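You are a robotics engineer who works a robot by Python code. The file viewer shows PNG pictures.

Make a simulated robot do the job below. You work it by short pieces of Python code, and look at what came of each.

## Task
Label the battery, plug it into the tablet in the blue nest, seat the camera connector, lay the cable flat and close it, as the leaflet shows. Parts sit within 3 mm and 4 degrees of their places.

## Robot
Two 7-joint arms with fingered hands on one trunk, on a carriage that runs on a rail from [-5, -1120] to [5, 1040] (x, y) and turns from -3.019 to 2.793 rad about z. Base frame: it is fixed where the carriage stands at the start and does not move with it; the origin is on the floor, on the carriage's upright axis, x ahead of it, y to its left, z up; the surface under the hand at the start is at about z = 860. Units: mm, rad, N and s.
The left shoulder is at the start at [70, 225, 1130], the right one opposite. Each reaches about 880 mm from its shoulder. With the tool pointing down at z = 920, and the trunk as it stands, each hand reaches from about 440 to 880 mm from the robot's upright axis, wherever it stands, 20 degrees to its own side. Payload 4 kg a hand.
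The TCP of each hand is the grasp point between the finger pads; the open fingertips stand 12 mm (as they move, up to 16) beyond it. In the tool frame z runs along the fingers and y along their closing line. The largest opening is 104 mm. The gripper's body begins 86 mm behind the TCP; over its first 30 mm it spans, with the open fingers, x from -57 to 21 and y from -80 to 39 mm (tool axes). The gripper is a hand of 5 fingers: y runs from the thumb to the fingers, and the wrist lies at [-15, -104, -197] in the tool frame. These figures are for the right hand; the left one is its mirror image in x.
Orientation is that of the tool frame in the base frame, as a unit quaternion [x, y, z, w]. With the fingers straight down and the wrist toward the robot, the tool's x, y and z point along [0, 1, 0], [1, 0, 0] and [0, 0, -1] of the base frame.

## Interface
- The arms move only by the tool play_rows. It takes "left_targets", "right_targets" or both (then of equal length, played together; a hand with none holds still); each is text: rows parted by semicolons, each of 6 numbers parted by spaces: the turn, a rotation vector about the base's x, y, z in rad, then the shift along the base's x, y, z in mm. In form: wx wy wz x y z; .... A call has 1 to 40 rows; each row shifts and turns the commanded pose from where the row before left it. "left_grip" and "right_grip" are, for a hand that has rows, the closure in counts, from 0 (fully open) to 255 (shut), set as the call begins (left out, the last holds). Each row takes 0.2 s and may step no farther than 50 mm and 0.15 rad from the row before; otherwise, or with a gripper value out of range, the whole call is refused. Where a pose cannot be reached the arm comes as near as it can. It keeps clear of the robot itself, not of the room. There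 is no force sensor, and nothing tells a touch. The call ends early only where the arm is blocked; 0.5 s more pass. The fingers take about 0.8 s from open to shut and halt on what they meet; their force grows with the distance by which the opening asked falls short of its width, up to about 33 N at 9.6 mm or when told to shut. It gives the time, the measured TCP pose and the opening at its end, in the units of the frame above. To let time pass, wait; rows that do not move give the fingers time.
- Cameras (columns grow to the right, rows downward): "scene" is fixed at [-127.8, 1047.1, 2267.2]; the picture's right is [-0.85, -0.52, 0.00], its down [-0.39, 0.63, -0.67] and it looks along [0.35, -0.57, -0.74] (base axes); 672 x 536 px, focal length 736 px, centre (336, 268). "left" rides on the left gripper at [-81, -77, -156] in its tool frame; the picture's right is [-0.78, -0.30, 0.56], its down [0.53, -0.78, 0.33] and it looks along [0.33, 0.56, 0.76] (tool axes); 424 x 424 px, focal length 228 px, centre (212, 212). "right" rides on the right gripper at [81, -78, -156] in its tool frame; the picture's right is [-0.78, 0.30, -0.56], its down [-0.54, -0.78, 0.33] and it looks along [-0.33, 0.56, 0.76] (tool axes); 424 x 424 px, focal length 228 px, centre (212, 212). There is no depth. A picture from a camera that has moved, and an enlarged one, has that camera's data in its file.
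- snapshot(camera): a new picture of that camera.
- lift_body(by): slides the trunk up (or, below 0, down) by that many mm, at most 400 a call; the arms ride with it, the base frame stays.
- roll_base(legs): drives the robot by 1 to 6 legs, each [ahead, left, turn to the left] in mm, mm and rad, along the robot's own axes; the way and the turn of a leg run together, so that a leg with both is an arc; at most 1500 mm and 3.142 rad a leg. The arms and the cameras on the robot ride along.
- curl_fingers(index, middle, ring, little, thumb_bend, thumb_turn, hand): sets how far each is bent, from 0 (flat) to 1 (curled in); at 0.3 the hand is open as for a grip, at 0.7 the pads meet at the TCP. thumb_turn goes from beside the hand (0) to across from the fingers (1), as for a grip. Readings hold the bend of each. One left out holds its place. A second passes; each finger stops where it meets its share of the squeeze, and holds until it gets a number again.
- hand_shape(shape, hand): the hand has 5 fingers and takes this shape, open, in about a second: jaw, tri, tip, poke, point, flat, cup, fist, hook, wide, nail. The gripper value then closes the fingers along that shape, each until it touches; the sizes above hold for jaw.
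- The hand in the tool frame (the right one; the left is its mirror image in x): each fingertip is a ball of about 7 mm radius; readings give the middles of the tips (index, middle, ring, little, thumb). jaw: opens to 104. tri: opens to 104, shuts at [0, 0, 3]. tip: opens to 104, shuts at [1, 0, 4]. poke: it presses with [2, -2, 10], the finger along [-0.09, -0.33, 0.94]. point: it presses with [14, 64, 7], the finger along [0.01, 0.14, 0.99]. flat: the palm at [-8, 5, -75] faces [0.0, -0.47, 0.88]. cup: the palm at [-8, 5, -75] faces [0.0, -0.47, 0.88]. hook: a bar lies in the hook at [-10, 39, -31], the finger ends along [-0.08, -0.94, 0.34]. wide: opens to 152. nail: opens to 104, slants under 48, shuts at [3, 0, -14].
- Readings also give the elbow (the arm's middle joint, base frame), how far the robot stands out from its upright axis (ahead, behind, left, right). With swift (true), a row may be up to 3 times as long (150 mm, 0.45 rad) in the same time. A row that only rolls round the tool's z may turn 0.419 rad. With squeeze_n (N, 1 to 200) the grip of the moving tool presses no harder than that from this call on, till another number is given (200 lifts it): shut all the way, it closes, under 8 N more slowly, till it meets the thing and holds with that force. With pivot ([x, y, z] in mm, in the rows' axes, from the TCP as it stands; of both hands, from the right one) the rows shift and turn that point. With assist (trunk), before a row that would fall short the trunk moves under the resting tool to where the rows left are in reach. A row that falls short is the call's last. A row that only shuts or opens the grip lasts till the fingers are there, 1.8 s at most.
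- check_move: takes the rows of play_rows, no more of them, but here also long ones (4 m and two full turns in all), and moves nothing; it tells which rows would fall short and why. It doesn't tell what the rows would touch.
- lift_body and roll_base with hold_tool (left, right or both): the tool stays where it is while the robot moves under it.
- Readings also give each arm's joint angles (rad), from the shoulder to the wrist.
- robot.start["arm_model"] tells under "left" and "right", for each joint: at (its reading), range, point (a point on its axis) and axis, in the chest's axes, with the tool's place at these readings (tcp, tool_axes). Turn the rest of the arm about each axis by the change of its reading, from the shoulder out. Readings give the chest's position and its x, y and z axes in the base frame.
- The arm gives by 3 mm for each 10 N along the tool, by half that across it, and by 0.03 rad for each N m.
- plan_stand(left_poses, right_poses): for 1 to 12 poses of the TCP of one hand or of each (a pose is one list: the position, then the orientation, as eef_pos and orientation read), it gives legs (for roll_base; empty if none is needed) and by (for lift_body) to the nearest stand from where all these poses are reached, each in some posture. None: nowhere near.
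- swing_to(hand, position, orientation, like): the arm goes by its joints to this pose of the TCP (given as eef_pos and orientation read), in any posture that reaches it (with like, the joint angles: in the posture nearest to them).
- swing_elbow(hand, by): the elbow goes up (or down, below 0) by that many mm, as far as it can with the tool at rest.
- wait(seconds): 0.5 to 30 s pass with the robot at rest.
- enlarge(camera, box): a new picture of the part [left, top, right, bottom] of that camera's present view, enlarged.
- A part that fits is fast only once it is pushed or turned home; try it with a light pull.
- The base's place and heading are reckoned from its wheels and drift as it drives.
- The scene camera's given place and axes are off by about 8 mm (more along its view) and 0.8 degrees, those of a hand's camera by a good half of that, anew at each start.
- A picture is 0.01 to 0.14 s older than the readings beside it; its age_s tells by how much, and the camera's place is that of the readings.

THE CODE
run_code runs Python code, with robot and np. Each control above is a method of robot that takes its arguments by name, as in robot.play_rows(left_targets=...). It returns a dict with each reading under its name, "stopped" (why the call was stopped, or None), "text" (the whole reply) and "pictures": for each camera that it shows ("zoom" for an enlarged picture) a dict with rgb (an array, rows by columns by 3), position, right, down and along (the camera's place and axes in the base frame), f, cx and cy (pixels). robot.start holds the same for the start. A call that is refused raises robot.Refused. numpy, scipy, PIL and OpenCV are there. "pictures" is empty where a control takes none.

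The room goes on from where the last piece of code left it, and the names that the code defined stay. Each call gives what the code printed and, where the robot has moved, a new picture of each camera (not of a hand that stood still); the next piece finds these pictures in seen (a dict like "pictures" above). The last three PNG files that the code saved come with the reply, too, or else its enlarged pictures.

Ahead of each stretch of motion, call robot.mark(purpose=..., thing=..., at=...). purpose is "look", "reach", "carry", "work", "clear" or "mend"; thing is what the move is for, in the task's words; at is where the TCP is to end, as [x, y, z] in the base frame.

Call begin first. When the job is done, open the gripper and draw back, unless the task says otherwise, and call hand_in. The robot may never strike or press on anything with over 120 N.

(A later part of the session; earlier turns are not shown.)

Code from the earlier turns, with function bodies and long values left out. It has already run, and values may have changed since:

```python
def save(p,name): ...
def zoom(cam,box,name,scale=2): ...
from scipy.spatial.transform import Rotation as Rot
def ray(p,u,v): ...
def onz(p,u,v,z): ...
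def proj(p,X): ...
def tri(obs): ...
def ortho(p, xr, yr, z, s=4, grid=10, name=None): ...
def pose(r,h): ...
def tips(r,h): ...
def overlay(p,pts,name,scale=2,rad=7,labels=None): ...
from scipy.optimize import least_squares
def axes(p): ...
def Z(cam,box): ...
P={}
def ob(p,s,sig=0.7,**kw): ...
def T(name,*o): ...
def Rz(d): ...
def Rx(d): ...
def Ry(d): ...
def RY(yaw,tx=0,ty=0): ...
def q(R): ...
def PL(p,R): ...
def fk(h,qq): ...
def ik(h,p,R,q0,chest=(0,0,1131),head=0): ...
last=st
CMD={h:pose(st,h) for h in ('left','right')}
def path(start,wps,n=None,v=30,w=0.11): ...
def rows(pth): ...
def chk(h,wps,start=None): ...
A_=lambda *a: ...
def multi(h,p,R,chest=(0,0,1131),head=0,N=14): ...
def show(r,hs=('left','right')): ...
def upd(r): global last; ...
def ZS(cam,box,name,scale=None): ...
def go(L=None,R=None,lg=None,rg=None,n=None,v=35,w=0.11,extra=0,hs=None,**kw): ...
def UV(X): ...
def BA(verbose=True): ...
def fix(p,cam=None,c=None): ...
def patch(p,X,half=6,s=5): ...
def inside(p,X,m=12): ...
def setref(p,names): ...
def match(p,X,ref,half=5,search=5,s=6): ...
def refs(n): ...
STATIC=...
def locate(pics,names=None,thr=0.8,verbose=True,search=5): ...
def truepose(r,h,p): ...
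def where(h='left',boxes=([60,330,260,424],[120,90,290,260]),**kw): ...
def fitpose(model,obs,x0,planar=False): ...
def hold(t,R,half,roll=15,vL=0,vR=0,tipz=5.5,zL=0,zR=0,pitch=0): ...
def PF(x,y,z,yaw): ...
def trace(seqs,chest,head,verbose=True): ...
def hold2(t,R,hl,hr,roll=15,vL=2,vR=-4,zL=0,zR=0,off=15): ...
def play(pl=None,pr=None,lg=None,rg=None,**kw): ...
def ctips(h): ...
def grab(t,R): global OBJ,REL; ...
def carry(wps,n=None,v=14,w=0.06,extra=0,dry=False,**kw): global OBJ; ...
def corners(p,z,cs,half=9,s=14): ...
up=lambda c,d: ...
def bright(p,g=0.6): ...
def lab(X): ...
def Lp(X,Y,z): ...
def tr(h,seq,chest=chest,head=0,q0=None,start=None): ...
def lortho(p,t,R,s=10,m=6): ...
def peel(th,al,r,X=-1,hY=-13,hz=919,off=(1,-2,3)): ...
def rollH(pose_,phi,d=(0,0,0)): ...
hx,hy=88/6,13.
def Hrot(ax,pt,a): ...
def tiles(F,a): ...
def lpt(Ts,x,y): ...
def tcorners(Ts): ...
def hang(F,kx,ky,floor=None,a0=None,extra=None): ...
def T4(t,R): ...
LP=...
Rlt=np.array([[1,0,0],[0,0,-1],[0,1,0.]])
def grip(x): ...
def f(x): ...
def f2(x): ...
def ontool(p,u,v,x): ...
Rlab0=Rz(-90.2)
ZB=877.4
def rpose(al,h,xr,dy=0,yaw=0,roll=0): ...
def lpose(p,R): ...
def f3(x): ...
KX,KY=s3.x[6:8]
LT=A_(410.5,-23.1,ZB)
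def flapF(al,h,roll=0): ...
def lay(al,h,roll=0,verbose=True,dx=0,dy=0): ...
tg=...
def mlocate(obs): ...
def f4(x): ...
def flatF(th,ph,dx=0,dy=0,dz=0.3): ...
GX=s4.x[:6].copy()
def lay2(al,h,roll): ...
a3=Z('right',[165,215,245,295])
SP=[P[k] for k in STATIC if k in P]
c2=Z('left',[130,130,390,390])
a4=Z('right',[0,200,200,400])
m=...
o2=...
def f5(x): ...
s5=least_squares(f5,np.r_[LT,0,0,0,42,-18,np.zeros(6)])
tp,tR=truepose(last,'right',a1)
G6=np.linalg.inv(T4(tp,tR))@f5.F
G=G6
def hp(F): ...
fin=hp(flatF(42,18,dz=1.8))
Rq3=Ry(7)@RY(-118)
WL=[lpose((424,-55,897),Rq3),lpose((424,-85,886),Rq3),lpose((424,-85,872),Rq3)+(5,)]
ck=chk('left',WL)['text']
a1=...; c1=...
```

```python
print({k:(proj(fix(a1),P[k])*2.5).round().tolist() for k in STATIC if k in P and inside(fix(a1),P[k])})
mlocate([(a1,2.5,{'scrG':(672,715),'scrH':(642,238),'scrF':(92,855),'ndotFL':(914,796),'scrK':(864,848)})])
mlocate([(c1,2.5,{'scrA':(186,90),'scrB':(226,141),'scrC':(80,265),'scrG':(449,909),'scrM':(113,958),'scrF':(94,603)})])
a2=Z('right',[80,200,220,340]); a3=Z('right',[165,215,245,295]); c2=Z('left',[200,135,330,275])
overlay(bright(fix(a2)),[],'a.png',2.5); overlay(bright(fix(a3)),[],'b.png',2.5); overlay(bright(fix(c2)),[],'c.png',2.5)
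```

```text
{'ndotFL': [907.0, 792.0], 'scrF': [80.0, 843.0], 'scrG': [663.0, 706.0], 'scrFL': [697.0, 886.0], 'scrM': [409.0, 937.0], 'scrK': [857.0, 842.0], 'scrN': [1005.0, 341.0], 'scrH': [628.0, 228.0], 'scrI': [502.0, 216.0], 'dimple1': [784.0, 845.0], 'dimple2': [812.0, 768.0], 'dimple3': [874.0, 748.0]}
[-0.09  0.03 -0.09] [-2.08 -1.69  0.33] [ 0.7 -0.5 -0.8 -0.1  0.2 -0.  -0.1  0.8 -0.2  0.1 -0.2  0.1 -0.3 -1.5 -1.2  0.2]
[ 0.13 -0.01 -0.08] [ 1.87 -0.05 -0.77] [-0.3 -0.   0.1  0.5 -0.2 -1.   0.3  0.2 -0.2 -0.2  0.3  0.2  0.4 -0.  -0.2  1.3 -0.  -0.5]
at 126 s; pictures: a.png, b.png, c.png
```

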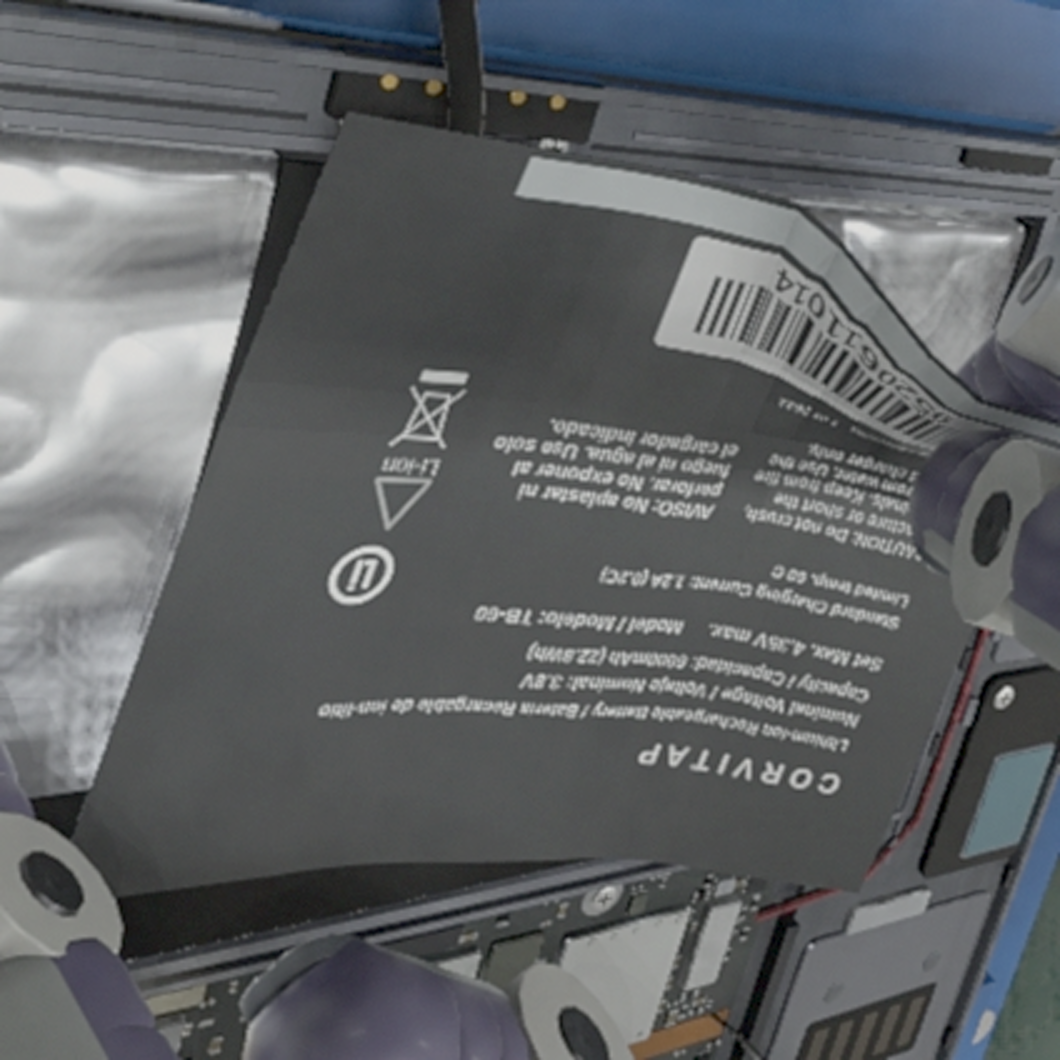

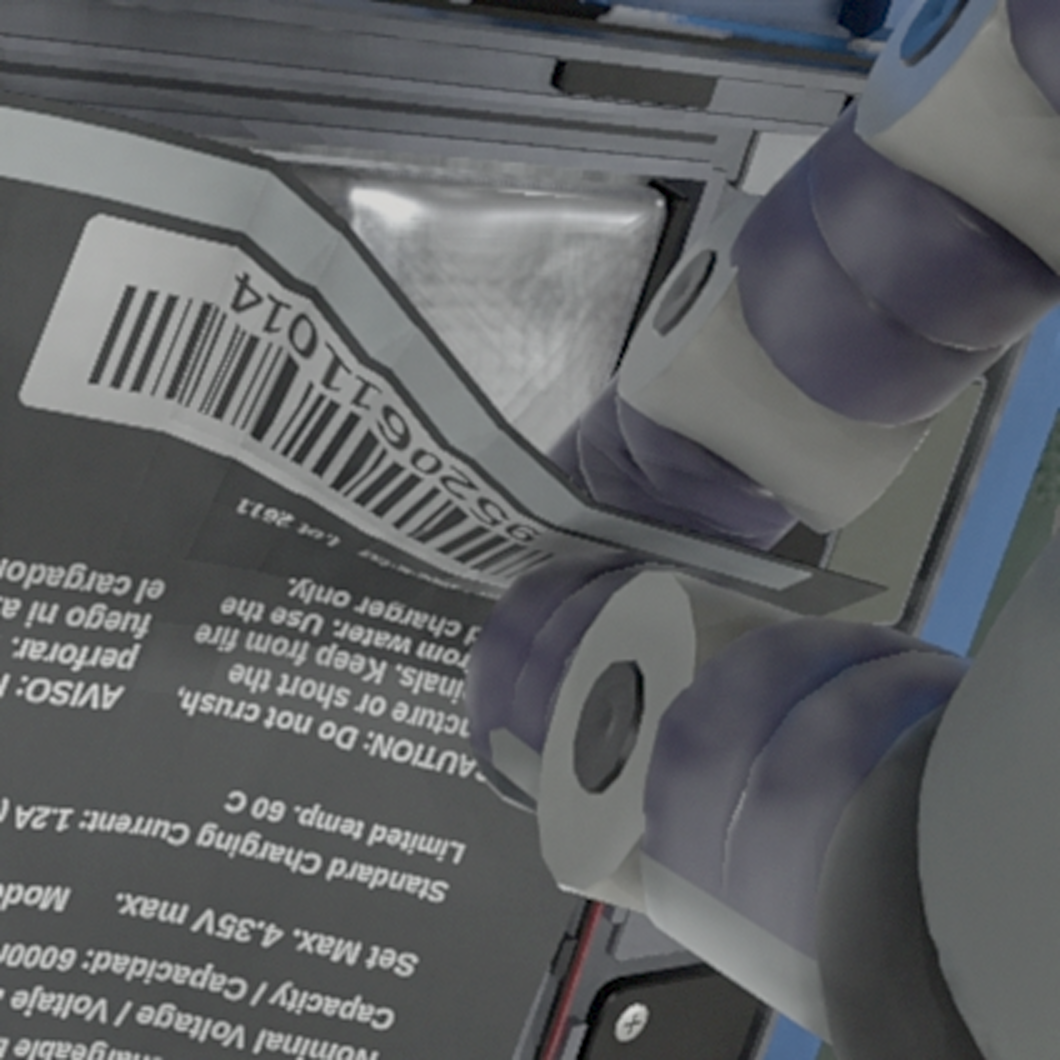

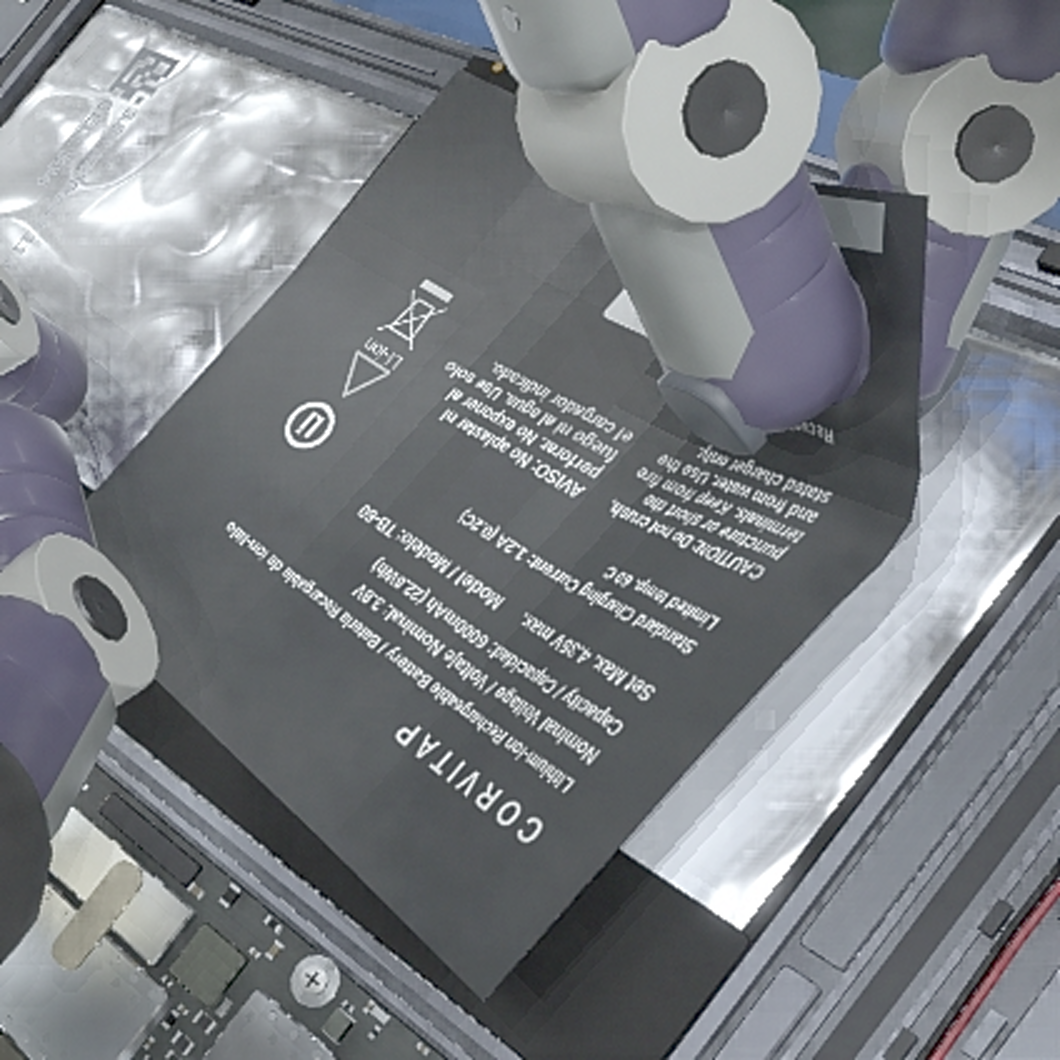

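```python
m={'lab1':T('lab1',(a2,2.5,861,893),(c2,2.5,485,1001)),'lab3':T('lab3',(a2,2.5,347,113),(c2,2.5,466,68)),'lab4':T('lab4',(a3,2.5,888,588),(c2,2.5,927,196)),'bar':T('bar',(a2,2.5,443,377),(c2,2.5,436,291)),
'li':T('li',(a2,2.5,361,575),(c2,2.5,309,425)),'C':T('C',(a2,2.5,829,783),(c2,2.5,528,829)),'st1':T('st1',(a3,2.5,812,574),(c2,2.5,885,203)),'bcTR':T('bcTR',(a2,2.5,653,345),(c2,2.5,602,316))}
o2=[(fix(c2),{'kink':(917,517)}),(fix(a2),{'st2':(531,157)})]
s5=least_squares(f5,np.r_[LT,0,0,0,42,-18,np.zeros(6)]); print(s5.x,f5(s5.x).round(1))
print({n:lpt(f5.Ts,*LP[n]).round(1) for n in ('lab1','lab2','lab3','lab4')},[lpt(f5.Ts,x,0).round(1) for x in (-14,14,44)])
print('free model',np.degrees(hang(f5.F,KX,KY,floor=ZB+.6)))
tp,tR=truepose(last,'right',a1); print(tp-CMD['right'][0],np.degrees(Rot.from_matrix(tR@CMD['right'][1].T).as_rotvec()))
G7=np.linalg.inv(T4(*CMD['right']))@f5.F; print(np.degrees(Rot.from_matrix(G7[:3,:3]@Rlt.T).as_rotvec()),(np.linalg.inv(G7)@A_(.4,-2.5,3.6,1))[:3])
```

```text
lab1 [450.45  13.01 893.96] [0.11 0.11]
lab3 [364.73 -64.96 879.87] [0.47 0.47]
lab4 [381.8   10.98 912.72] [0.09 0.09]
bar [390.66 -48.92 877.9 ] [0.02 0.02]
li [411.36 -51.56 877.86] [0.03 0.03]
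C [436.53   5.39 890.43] [0.01 0.01]
st1 [382.04   7.1  910.19] [0.01 0.01]
bcTR [386.49 -28.1  879.39] [0.1 0.1]
[407.55 -24.92 880.34  -4.83   6.57  -0.11  52.34 -16.91  -3.61   0.81   0.92   0.    -4.69   0.  ] [-0.4 -0.2  0.   0.2 -0.4 -0.5 -0.  -0.2 -0.1 -0.2  0.5  0.4 -0.   0.3  0.2  0.   0.  -0.3 -0.1  0.1  0.1  0.2 -0.3  0.3 -0.2  0.2  0.2 -0.1 -0.7
  0.2  0.2  0.  -0.9  0. ]
{'lab1': array([450. ,  12.8, 894. ]), 'lab2': array([442.6, -72. , 877.1]), 'lab3': array([364.9, -65.3, 879.3]), 'lab4': array([381.8,  10.8, 912.6])} [array([408.8, -11.1, 881.9]), array([406.3, -38.8, 878.7]), array([403.7, -68.6, 877.1])]
free model [ 46.22 -20.38  -3.34   2.38   1.32   5.56   1.32   5.77]
[-1.71 -1.07 -1.02] [0.09 0.08 0.08]
[ -0.44  -5.48 -13.12] [-33.76 -26.57   1.86]
at 126 s; pictures: none, as the robot has not moved
```

```python
r=go(R=[up(CMD['right'],(1,-3,9))],n=4)
a1=Z('right',[20,170,240,390]); c1=Z('left',[160,110,340,290])
overlay(bright(fix(a1)),SP+tg,'a.png',2.5,rad=1); overlay(bright(fix(c1)),SP+tg,'c.png',2.5,rad=1)
```

```text
rows 4
t 127.7 stopped None
right [385.8   2.8 911.8] err [-1.54  0.74  0.49] [ 0.04  0.32 -0.1 ] gap 0.0 q [1.311, 0.531, -1.89, 2.121, 0.986, -0.867, -1.056] elbow [362.0, -380.0, 1206.7]
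   tips [[1.7, 3.0, 4.6], [-8.0, -1.6, -58.0], [-25.5, -4.1, -64.0], [-37.4, -6.0, -71.2], [-0.1, -6.4, 1.9]] [0.71, 1.0, 1.0, 1.0, 0.7, 1.0]
at 128 s; pictures: scene, right, a.png, c.png
```

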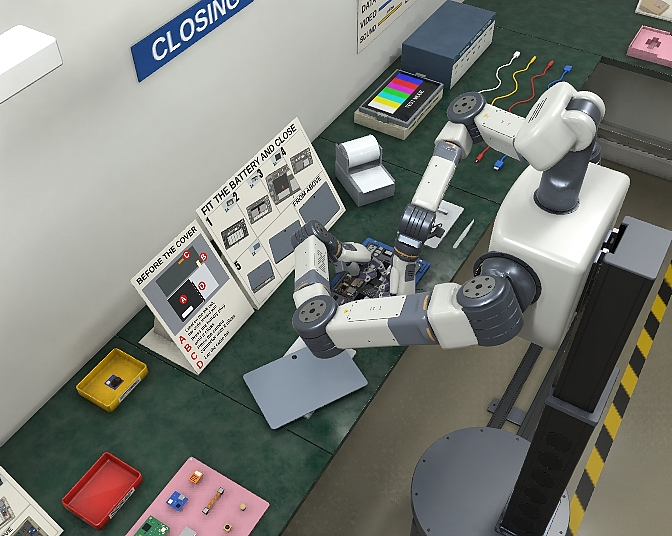

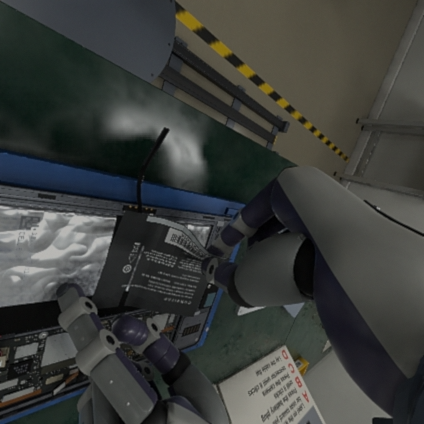

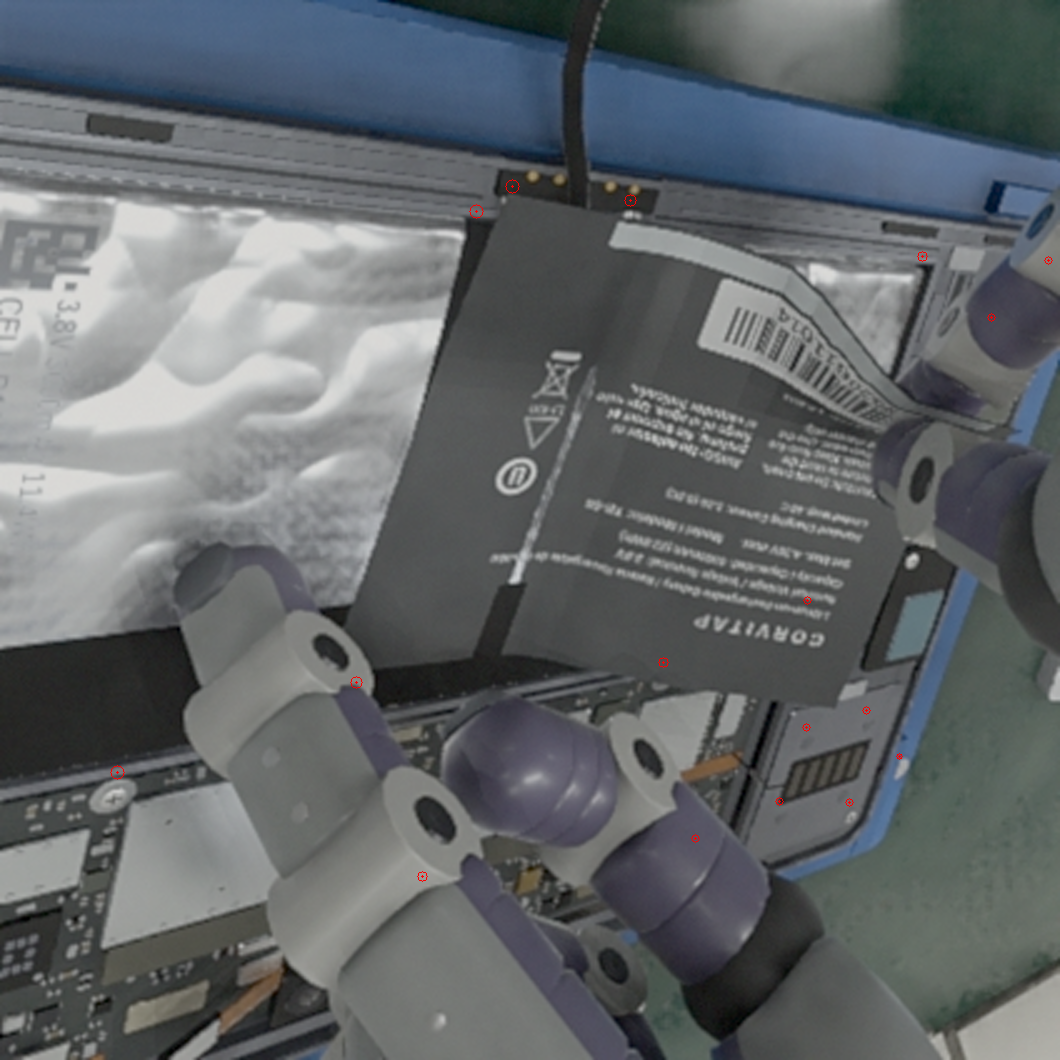

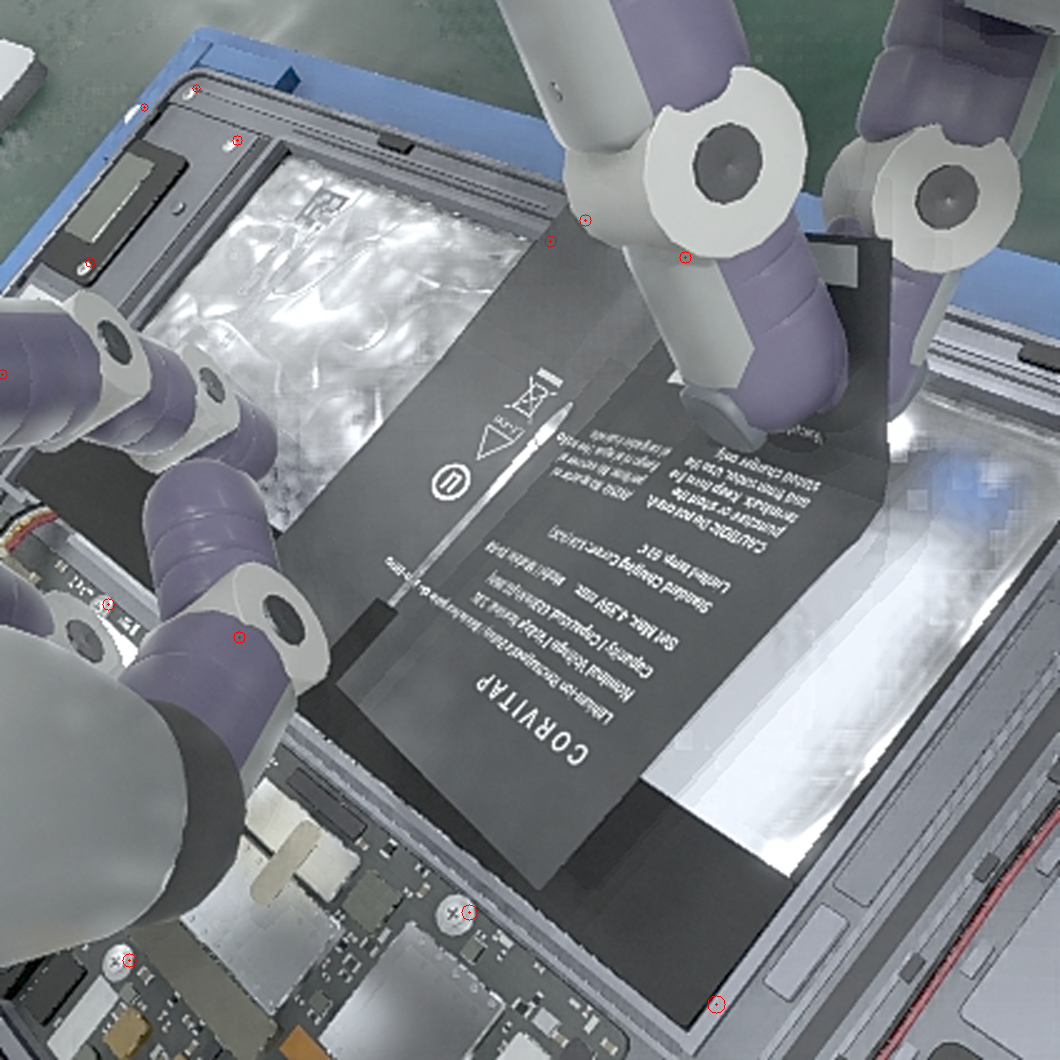

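```python
r=go(R=[up(CMD['right'],(0,-3,8))],n=4)
a1=Z('right',[20,170,240,390]); c1=Z('left',[160,110,340,290])
overlay(bright(fix(a1)),SP+tg,'a.png',2.5,rad=1); overlay(bright(fix(c1)),SP+tg,'c.png',2.5,rad=1)
```

```text
rows 4
t 129.0 stopped None
right [386.5  -1.6 918.3] err [-0.84 -0.66 -1.01] [-0.06  0.27 -0.13] gap 0.0 q [1.326, 0.545, -1.885, 2.136, 1.004, -0.874, -1.061] elbow [359.8, -385.2, 1209.0]
   tips [[1.7, 3.0, 4.6], [-8.0, -1.6, -58.0], [-25.5, -4.1, -64.0], [-37.4, -6.0, -71.2], [-0.1, -6.4, 1.9]] [0.7, 1.0, 1.0, 1.0, 0.7, 1.0]
at 129 s; pictures: scene, right, left, a.png, c.png
```

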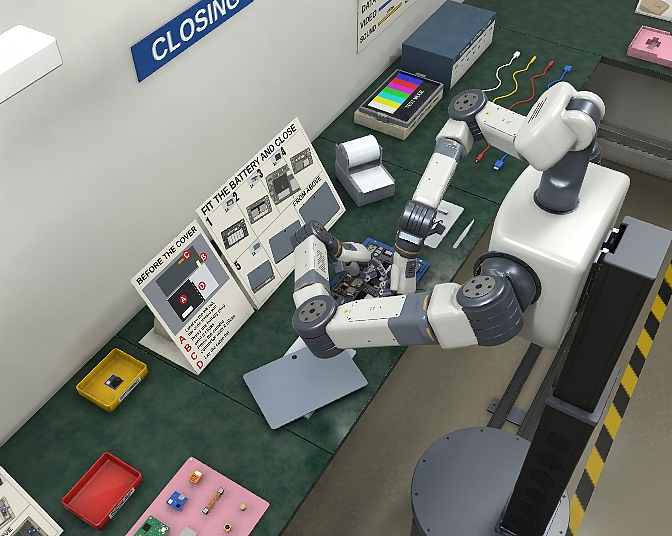

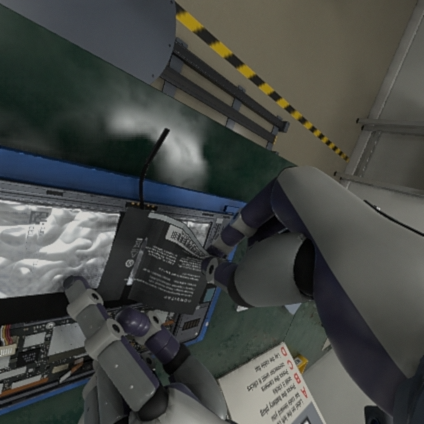

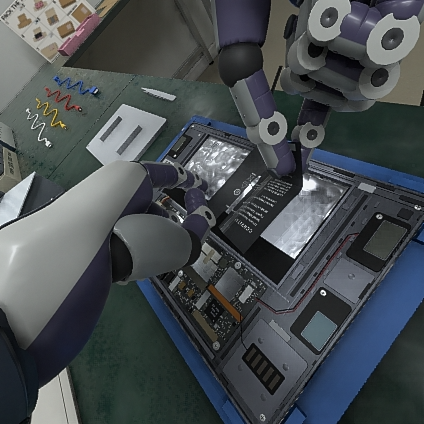

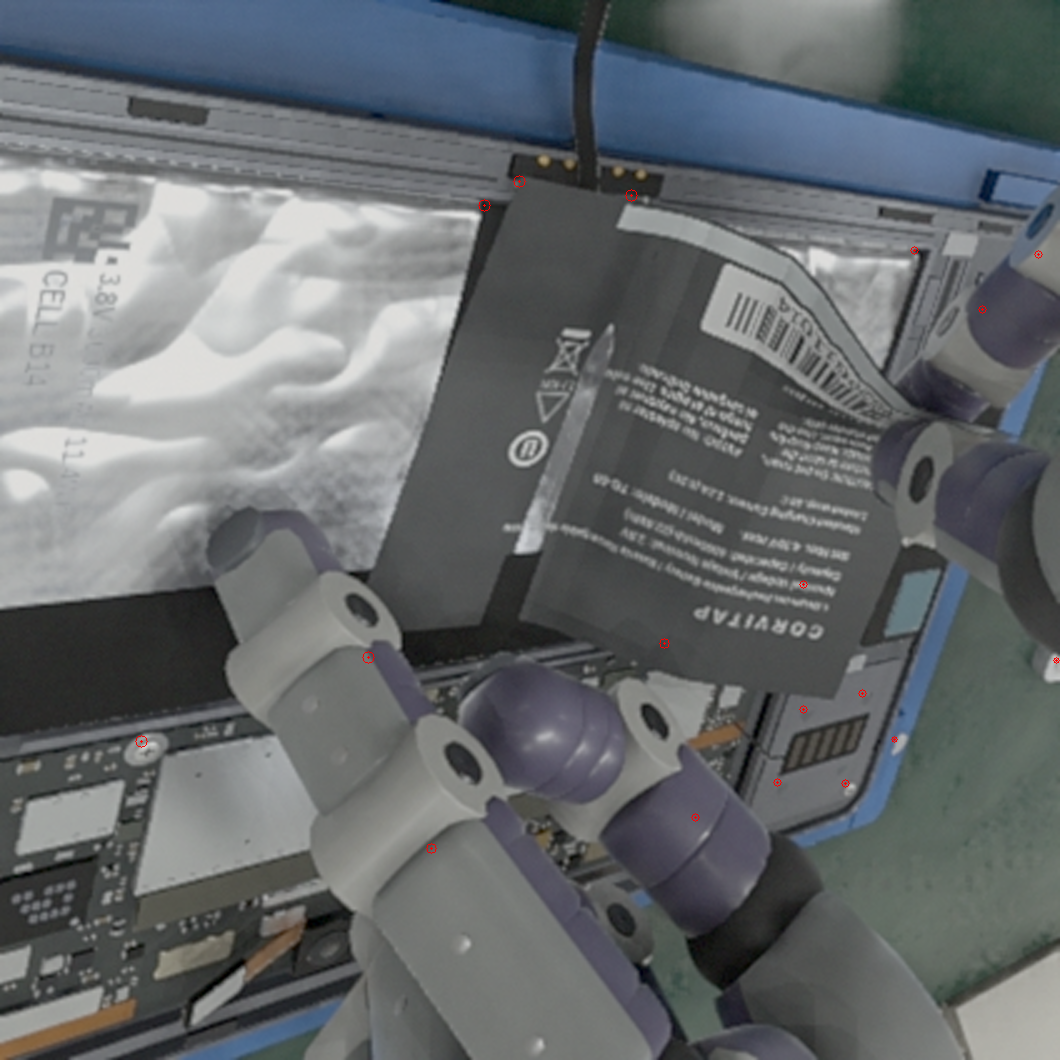

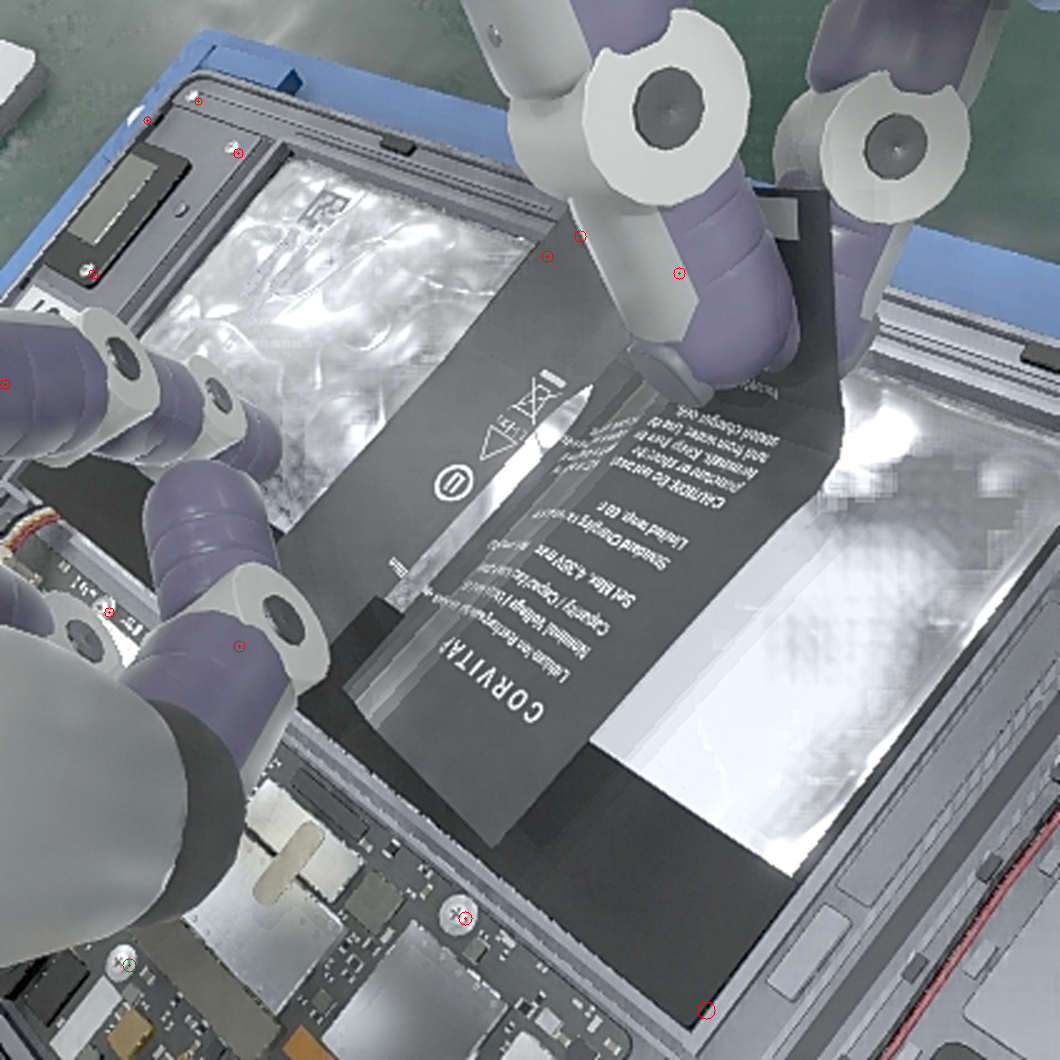

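```python
r=go(R=[up(CMD['right'],(0,-2,6))],n=4)
a1=Z('right',[20,150,240,370]); c1=Z('left',[160,110,340,290])
overlay(bright(fix(a1)),SP+tg,'a.png',2.5,rad=1); overlay(bright(fix(c1)),SP+tg,'c.png',2.5,rad=1)
```

```text
rows 4
t 130.3 stopped None
right [386.7  -5.4 924.5] err [-0.64 -2.46 -0.81] [-0.24  0.31 -0.09] gap 0.0 q [1.337, 0.557, -1.881, 2.149, 1.019, -0.878, -1.066] elbow [358.3, -390.4, 1212.2]
   tips [[1.7, 3.0, 4.6], [-8.0, -1.6, -58.0], [-25.5, -4.1, -64.0], [-37.4, -6.0, -71.2], [1.0, -6.3, 1.7]] [0.7, 1.0, 1.0, 1.0, 0.7, 1.0]
at 130 s; pictures: scene, right, left, a.png, c.png
```

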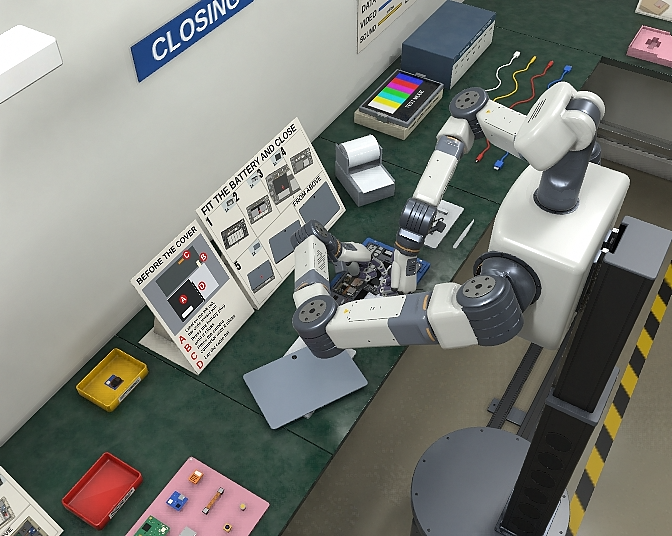

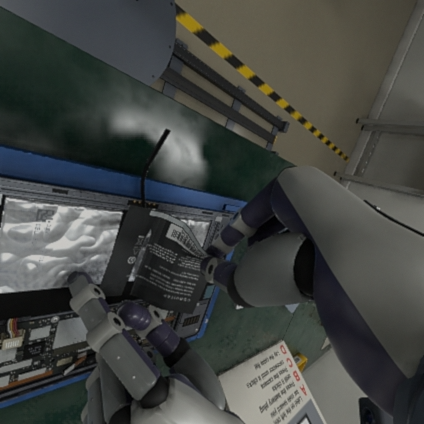

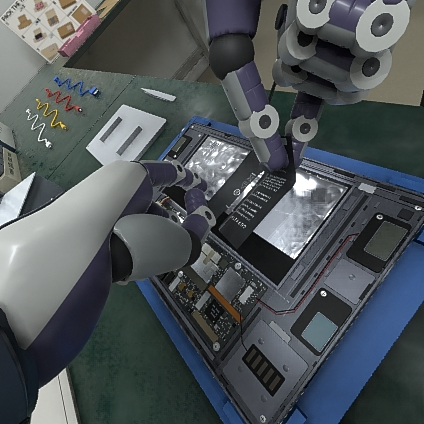

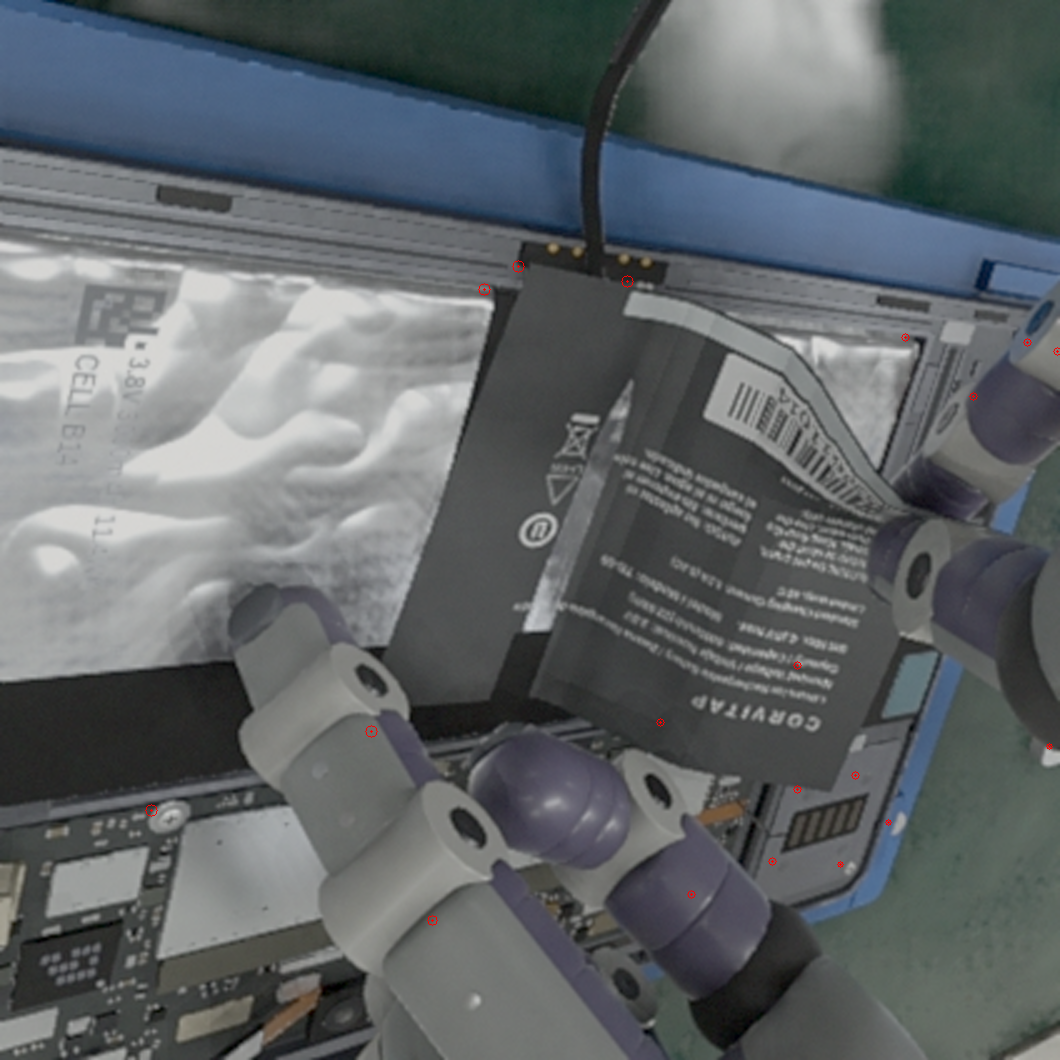

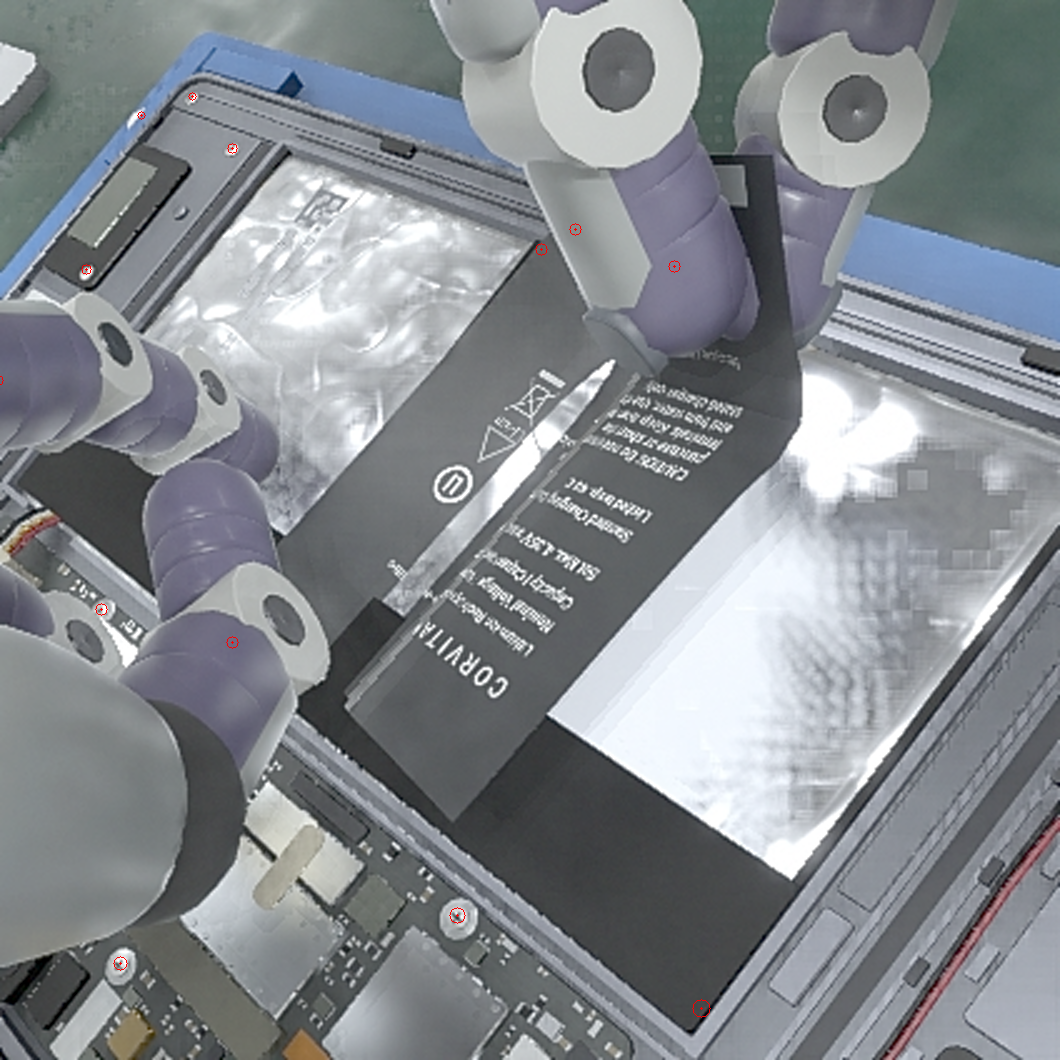

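```python
print(last['chest position'],last['chest axes'])
mlocate([(a1,2.5,{'scrF':(170,818),'ndotFL':(899,823),'scrK':(850,868),'scrH':(644,287)})])
mlocate([(c1,2.5,{'scrA':(192,96),'scrB':(232,147),'scrC':(86,270),'scrG':(457,918),'scrM':(120,966)})])
a3=Z('right',[165,215,255,305]); c2=Z('left',[240,115,340,215])
overlay(bright(fix(a3)),[],'b.png',2.5); overlay(bright(fix(c2)),[],'c.png',2.5)
```

```text
[-0.9, 0.8, 1289.6] [[1.0, 0.0, 0.0004], [0.0, 1.0, 0.0004], [-0.0004, -0.0004, 1.0]]
[-0.05  0.    0.09] [-2.69 -1.16 -0.04] [-0.  -0.3 -0.3  1.2  0.7 -0.5 -0.3  0.1 -0.1  0.   0.3 -1.9 -0.8 -0. ]
[-0.05 -0.08  0.03] [ 0.3  -0.4   0.48] [-0.3 -0.   0.2  0.6 -0.1 -0.3  0.3  0.1 -0.2 -0.3 -0.2 -0.2  0.1  0.2 -0.3  0.3]
at 130 s; pictures: b.png, c.png
```

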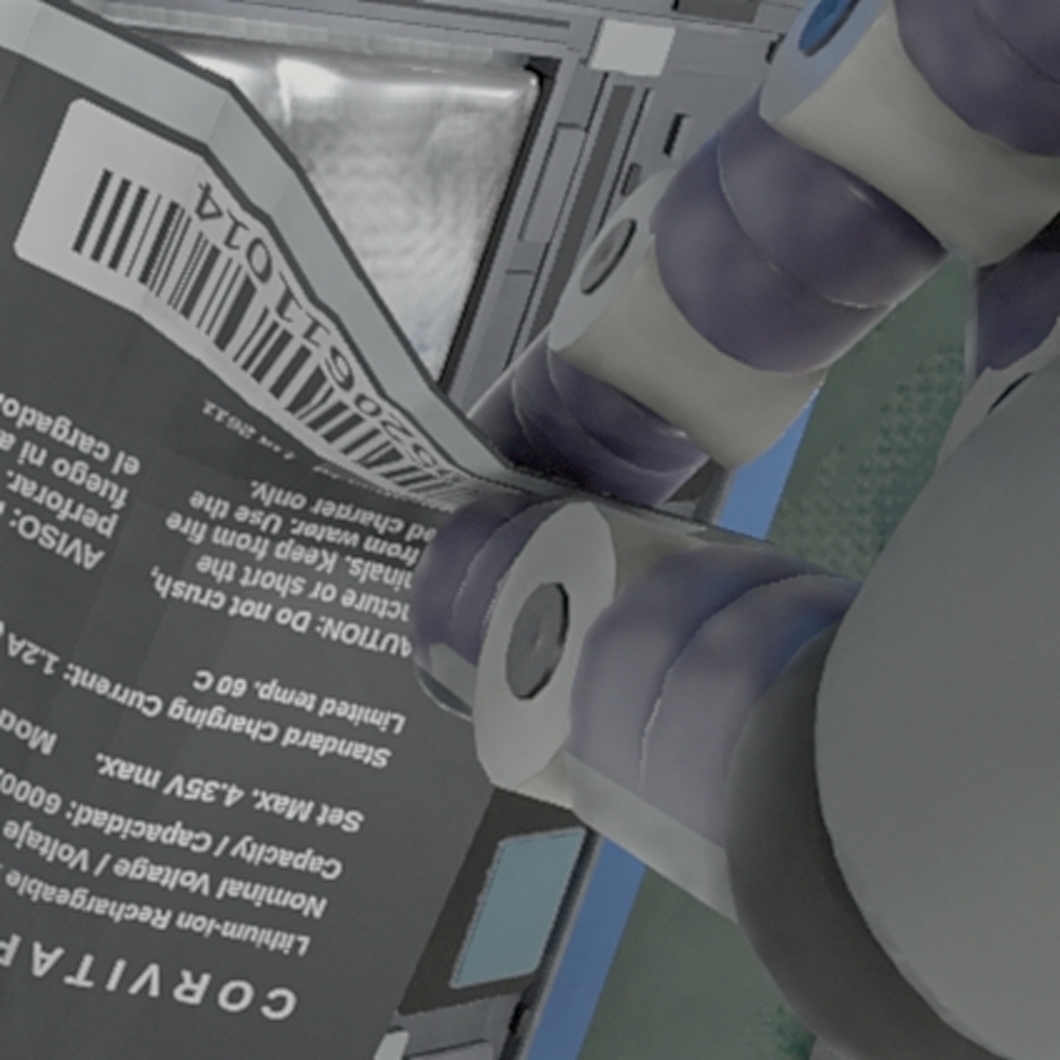

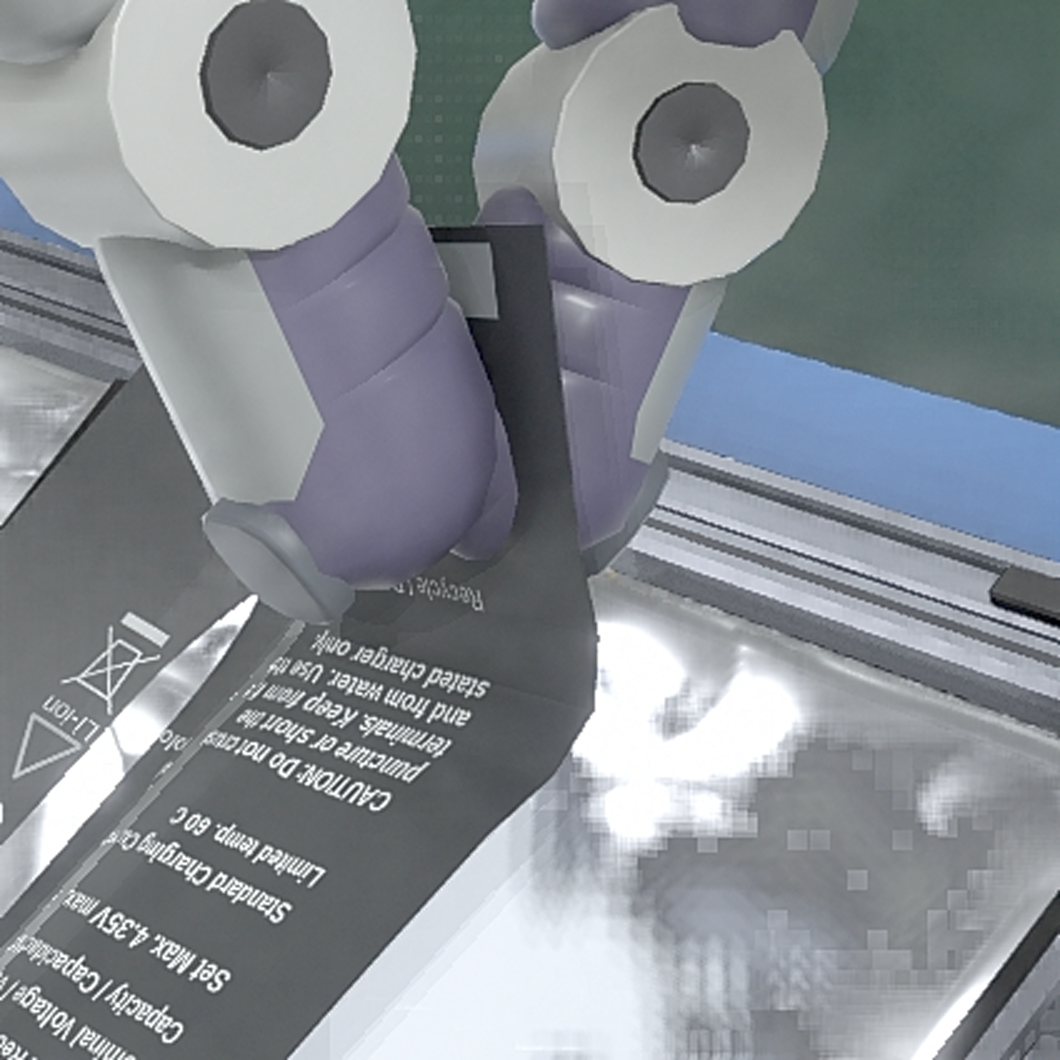

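```python
tp,tR=truepose(last,'right',a1); print(tp-CMD['right'][0])
p,R=CMD['right']; pc=p+R@A_(.4,-2.5,3.6); Q=Rx(8)
r=go(R=[(pc+A_(0,-4,7)-Q@R@A_(.4,-2.5,3.6),Q@R)],n=4,squeeze_n=20)
print(last['chest position'],last['chest axes'])
a1=Z('right',[20,150,240,370]); c1=Z('left',[160,110,340,290])
overlay(bright(fix(a1)),SP+tg,'a.png',2.5,rad=1); overlay(bright(fix(c1)),SP+tg,'c.png',2.5,rad=1)
```

```text
[-0.74 -4.55 -2.84]
rows 4
t 131.6 stopped None
right [388.4  -6.4 932.7] err [1.06 0.8  0.26] [-0.17 -0.21  0.33] gap 0.0 q [1.309, 0.663, -1.869, 2.183, 1.0, -0.731, -1.134] elbow [337.8, -420.8, 1211.4]
   tips [[2.2, 2.3, 4.1], [-8.0, -1.6, -58.0], [-25.5, -4.1, -64.0], [-37.4, -6.0, -71.2], [1.0, -6.3, 1.7]] [0.7, 1.0, 1.0, 1.0, 0.7, 1.0]
[-0.3, 0.9, 1288.9] [[1.0, 0.0001, 0.0003], [-0.0001, 1.0, -0.0002], [-0.0003, 0.0002, 1.0]]
at 132 s; pictures: scene, right, left, a.png, c.png
```

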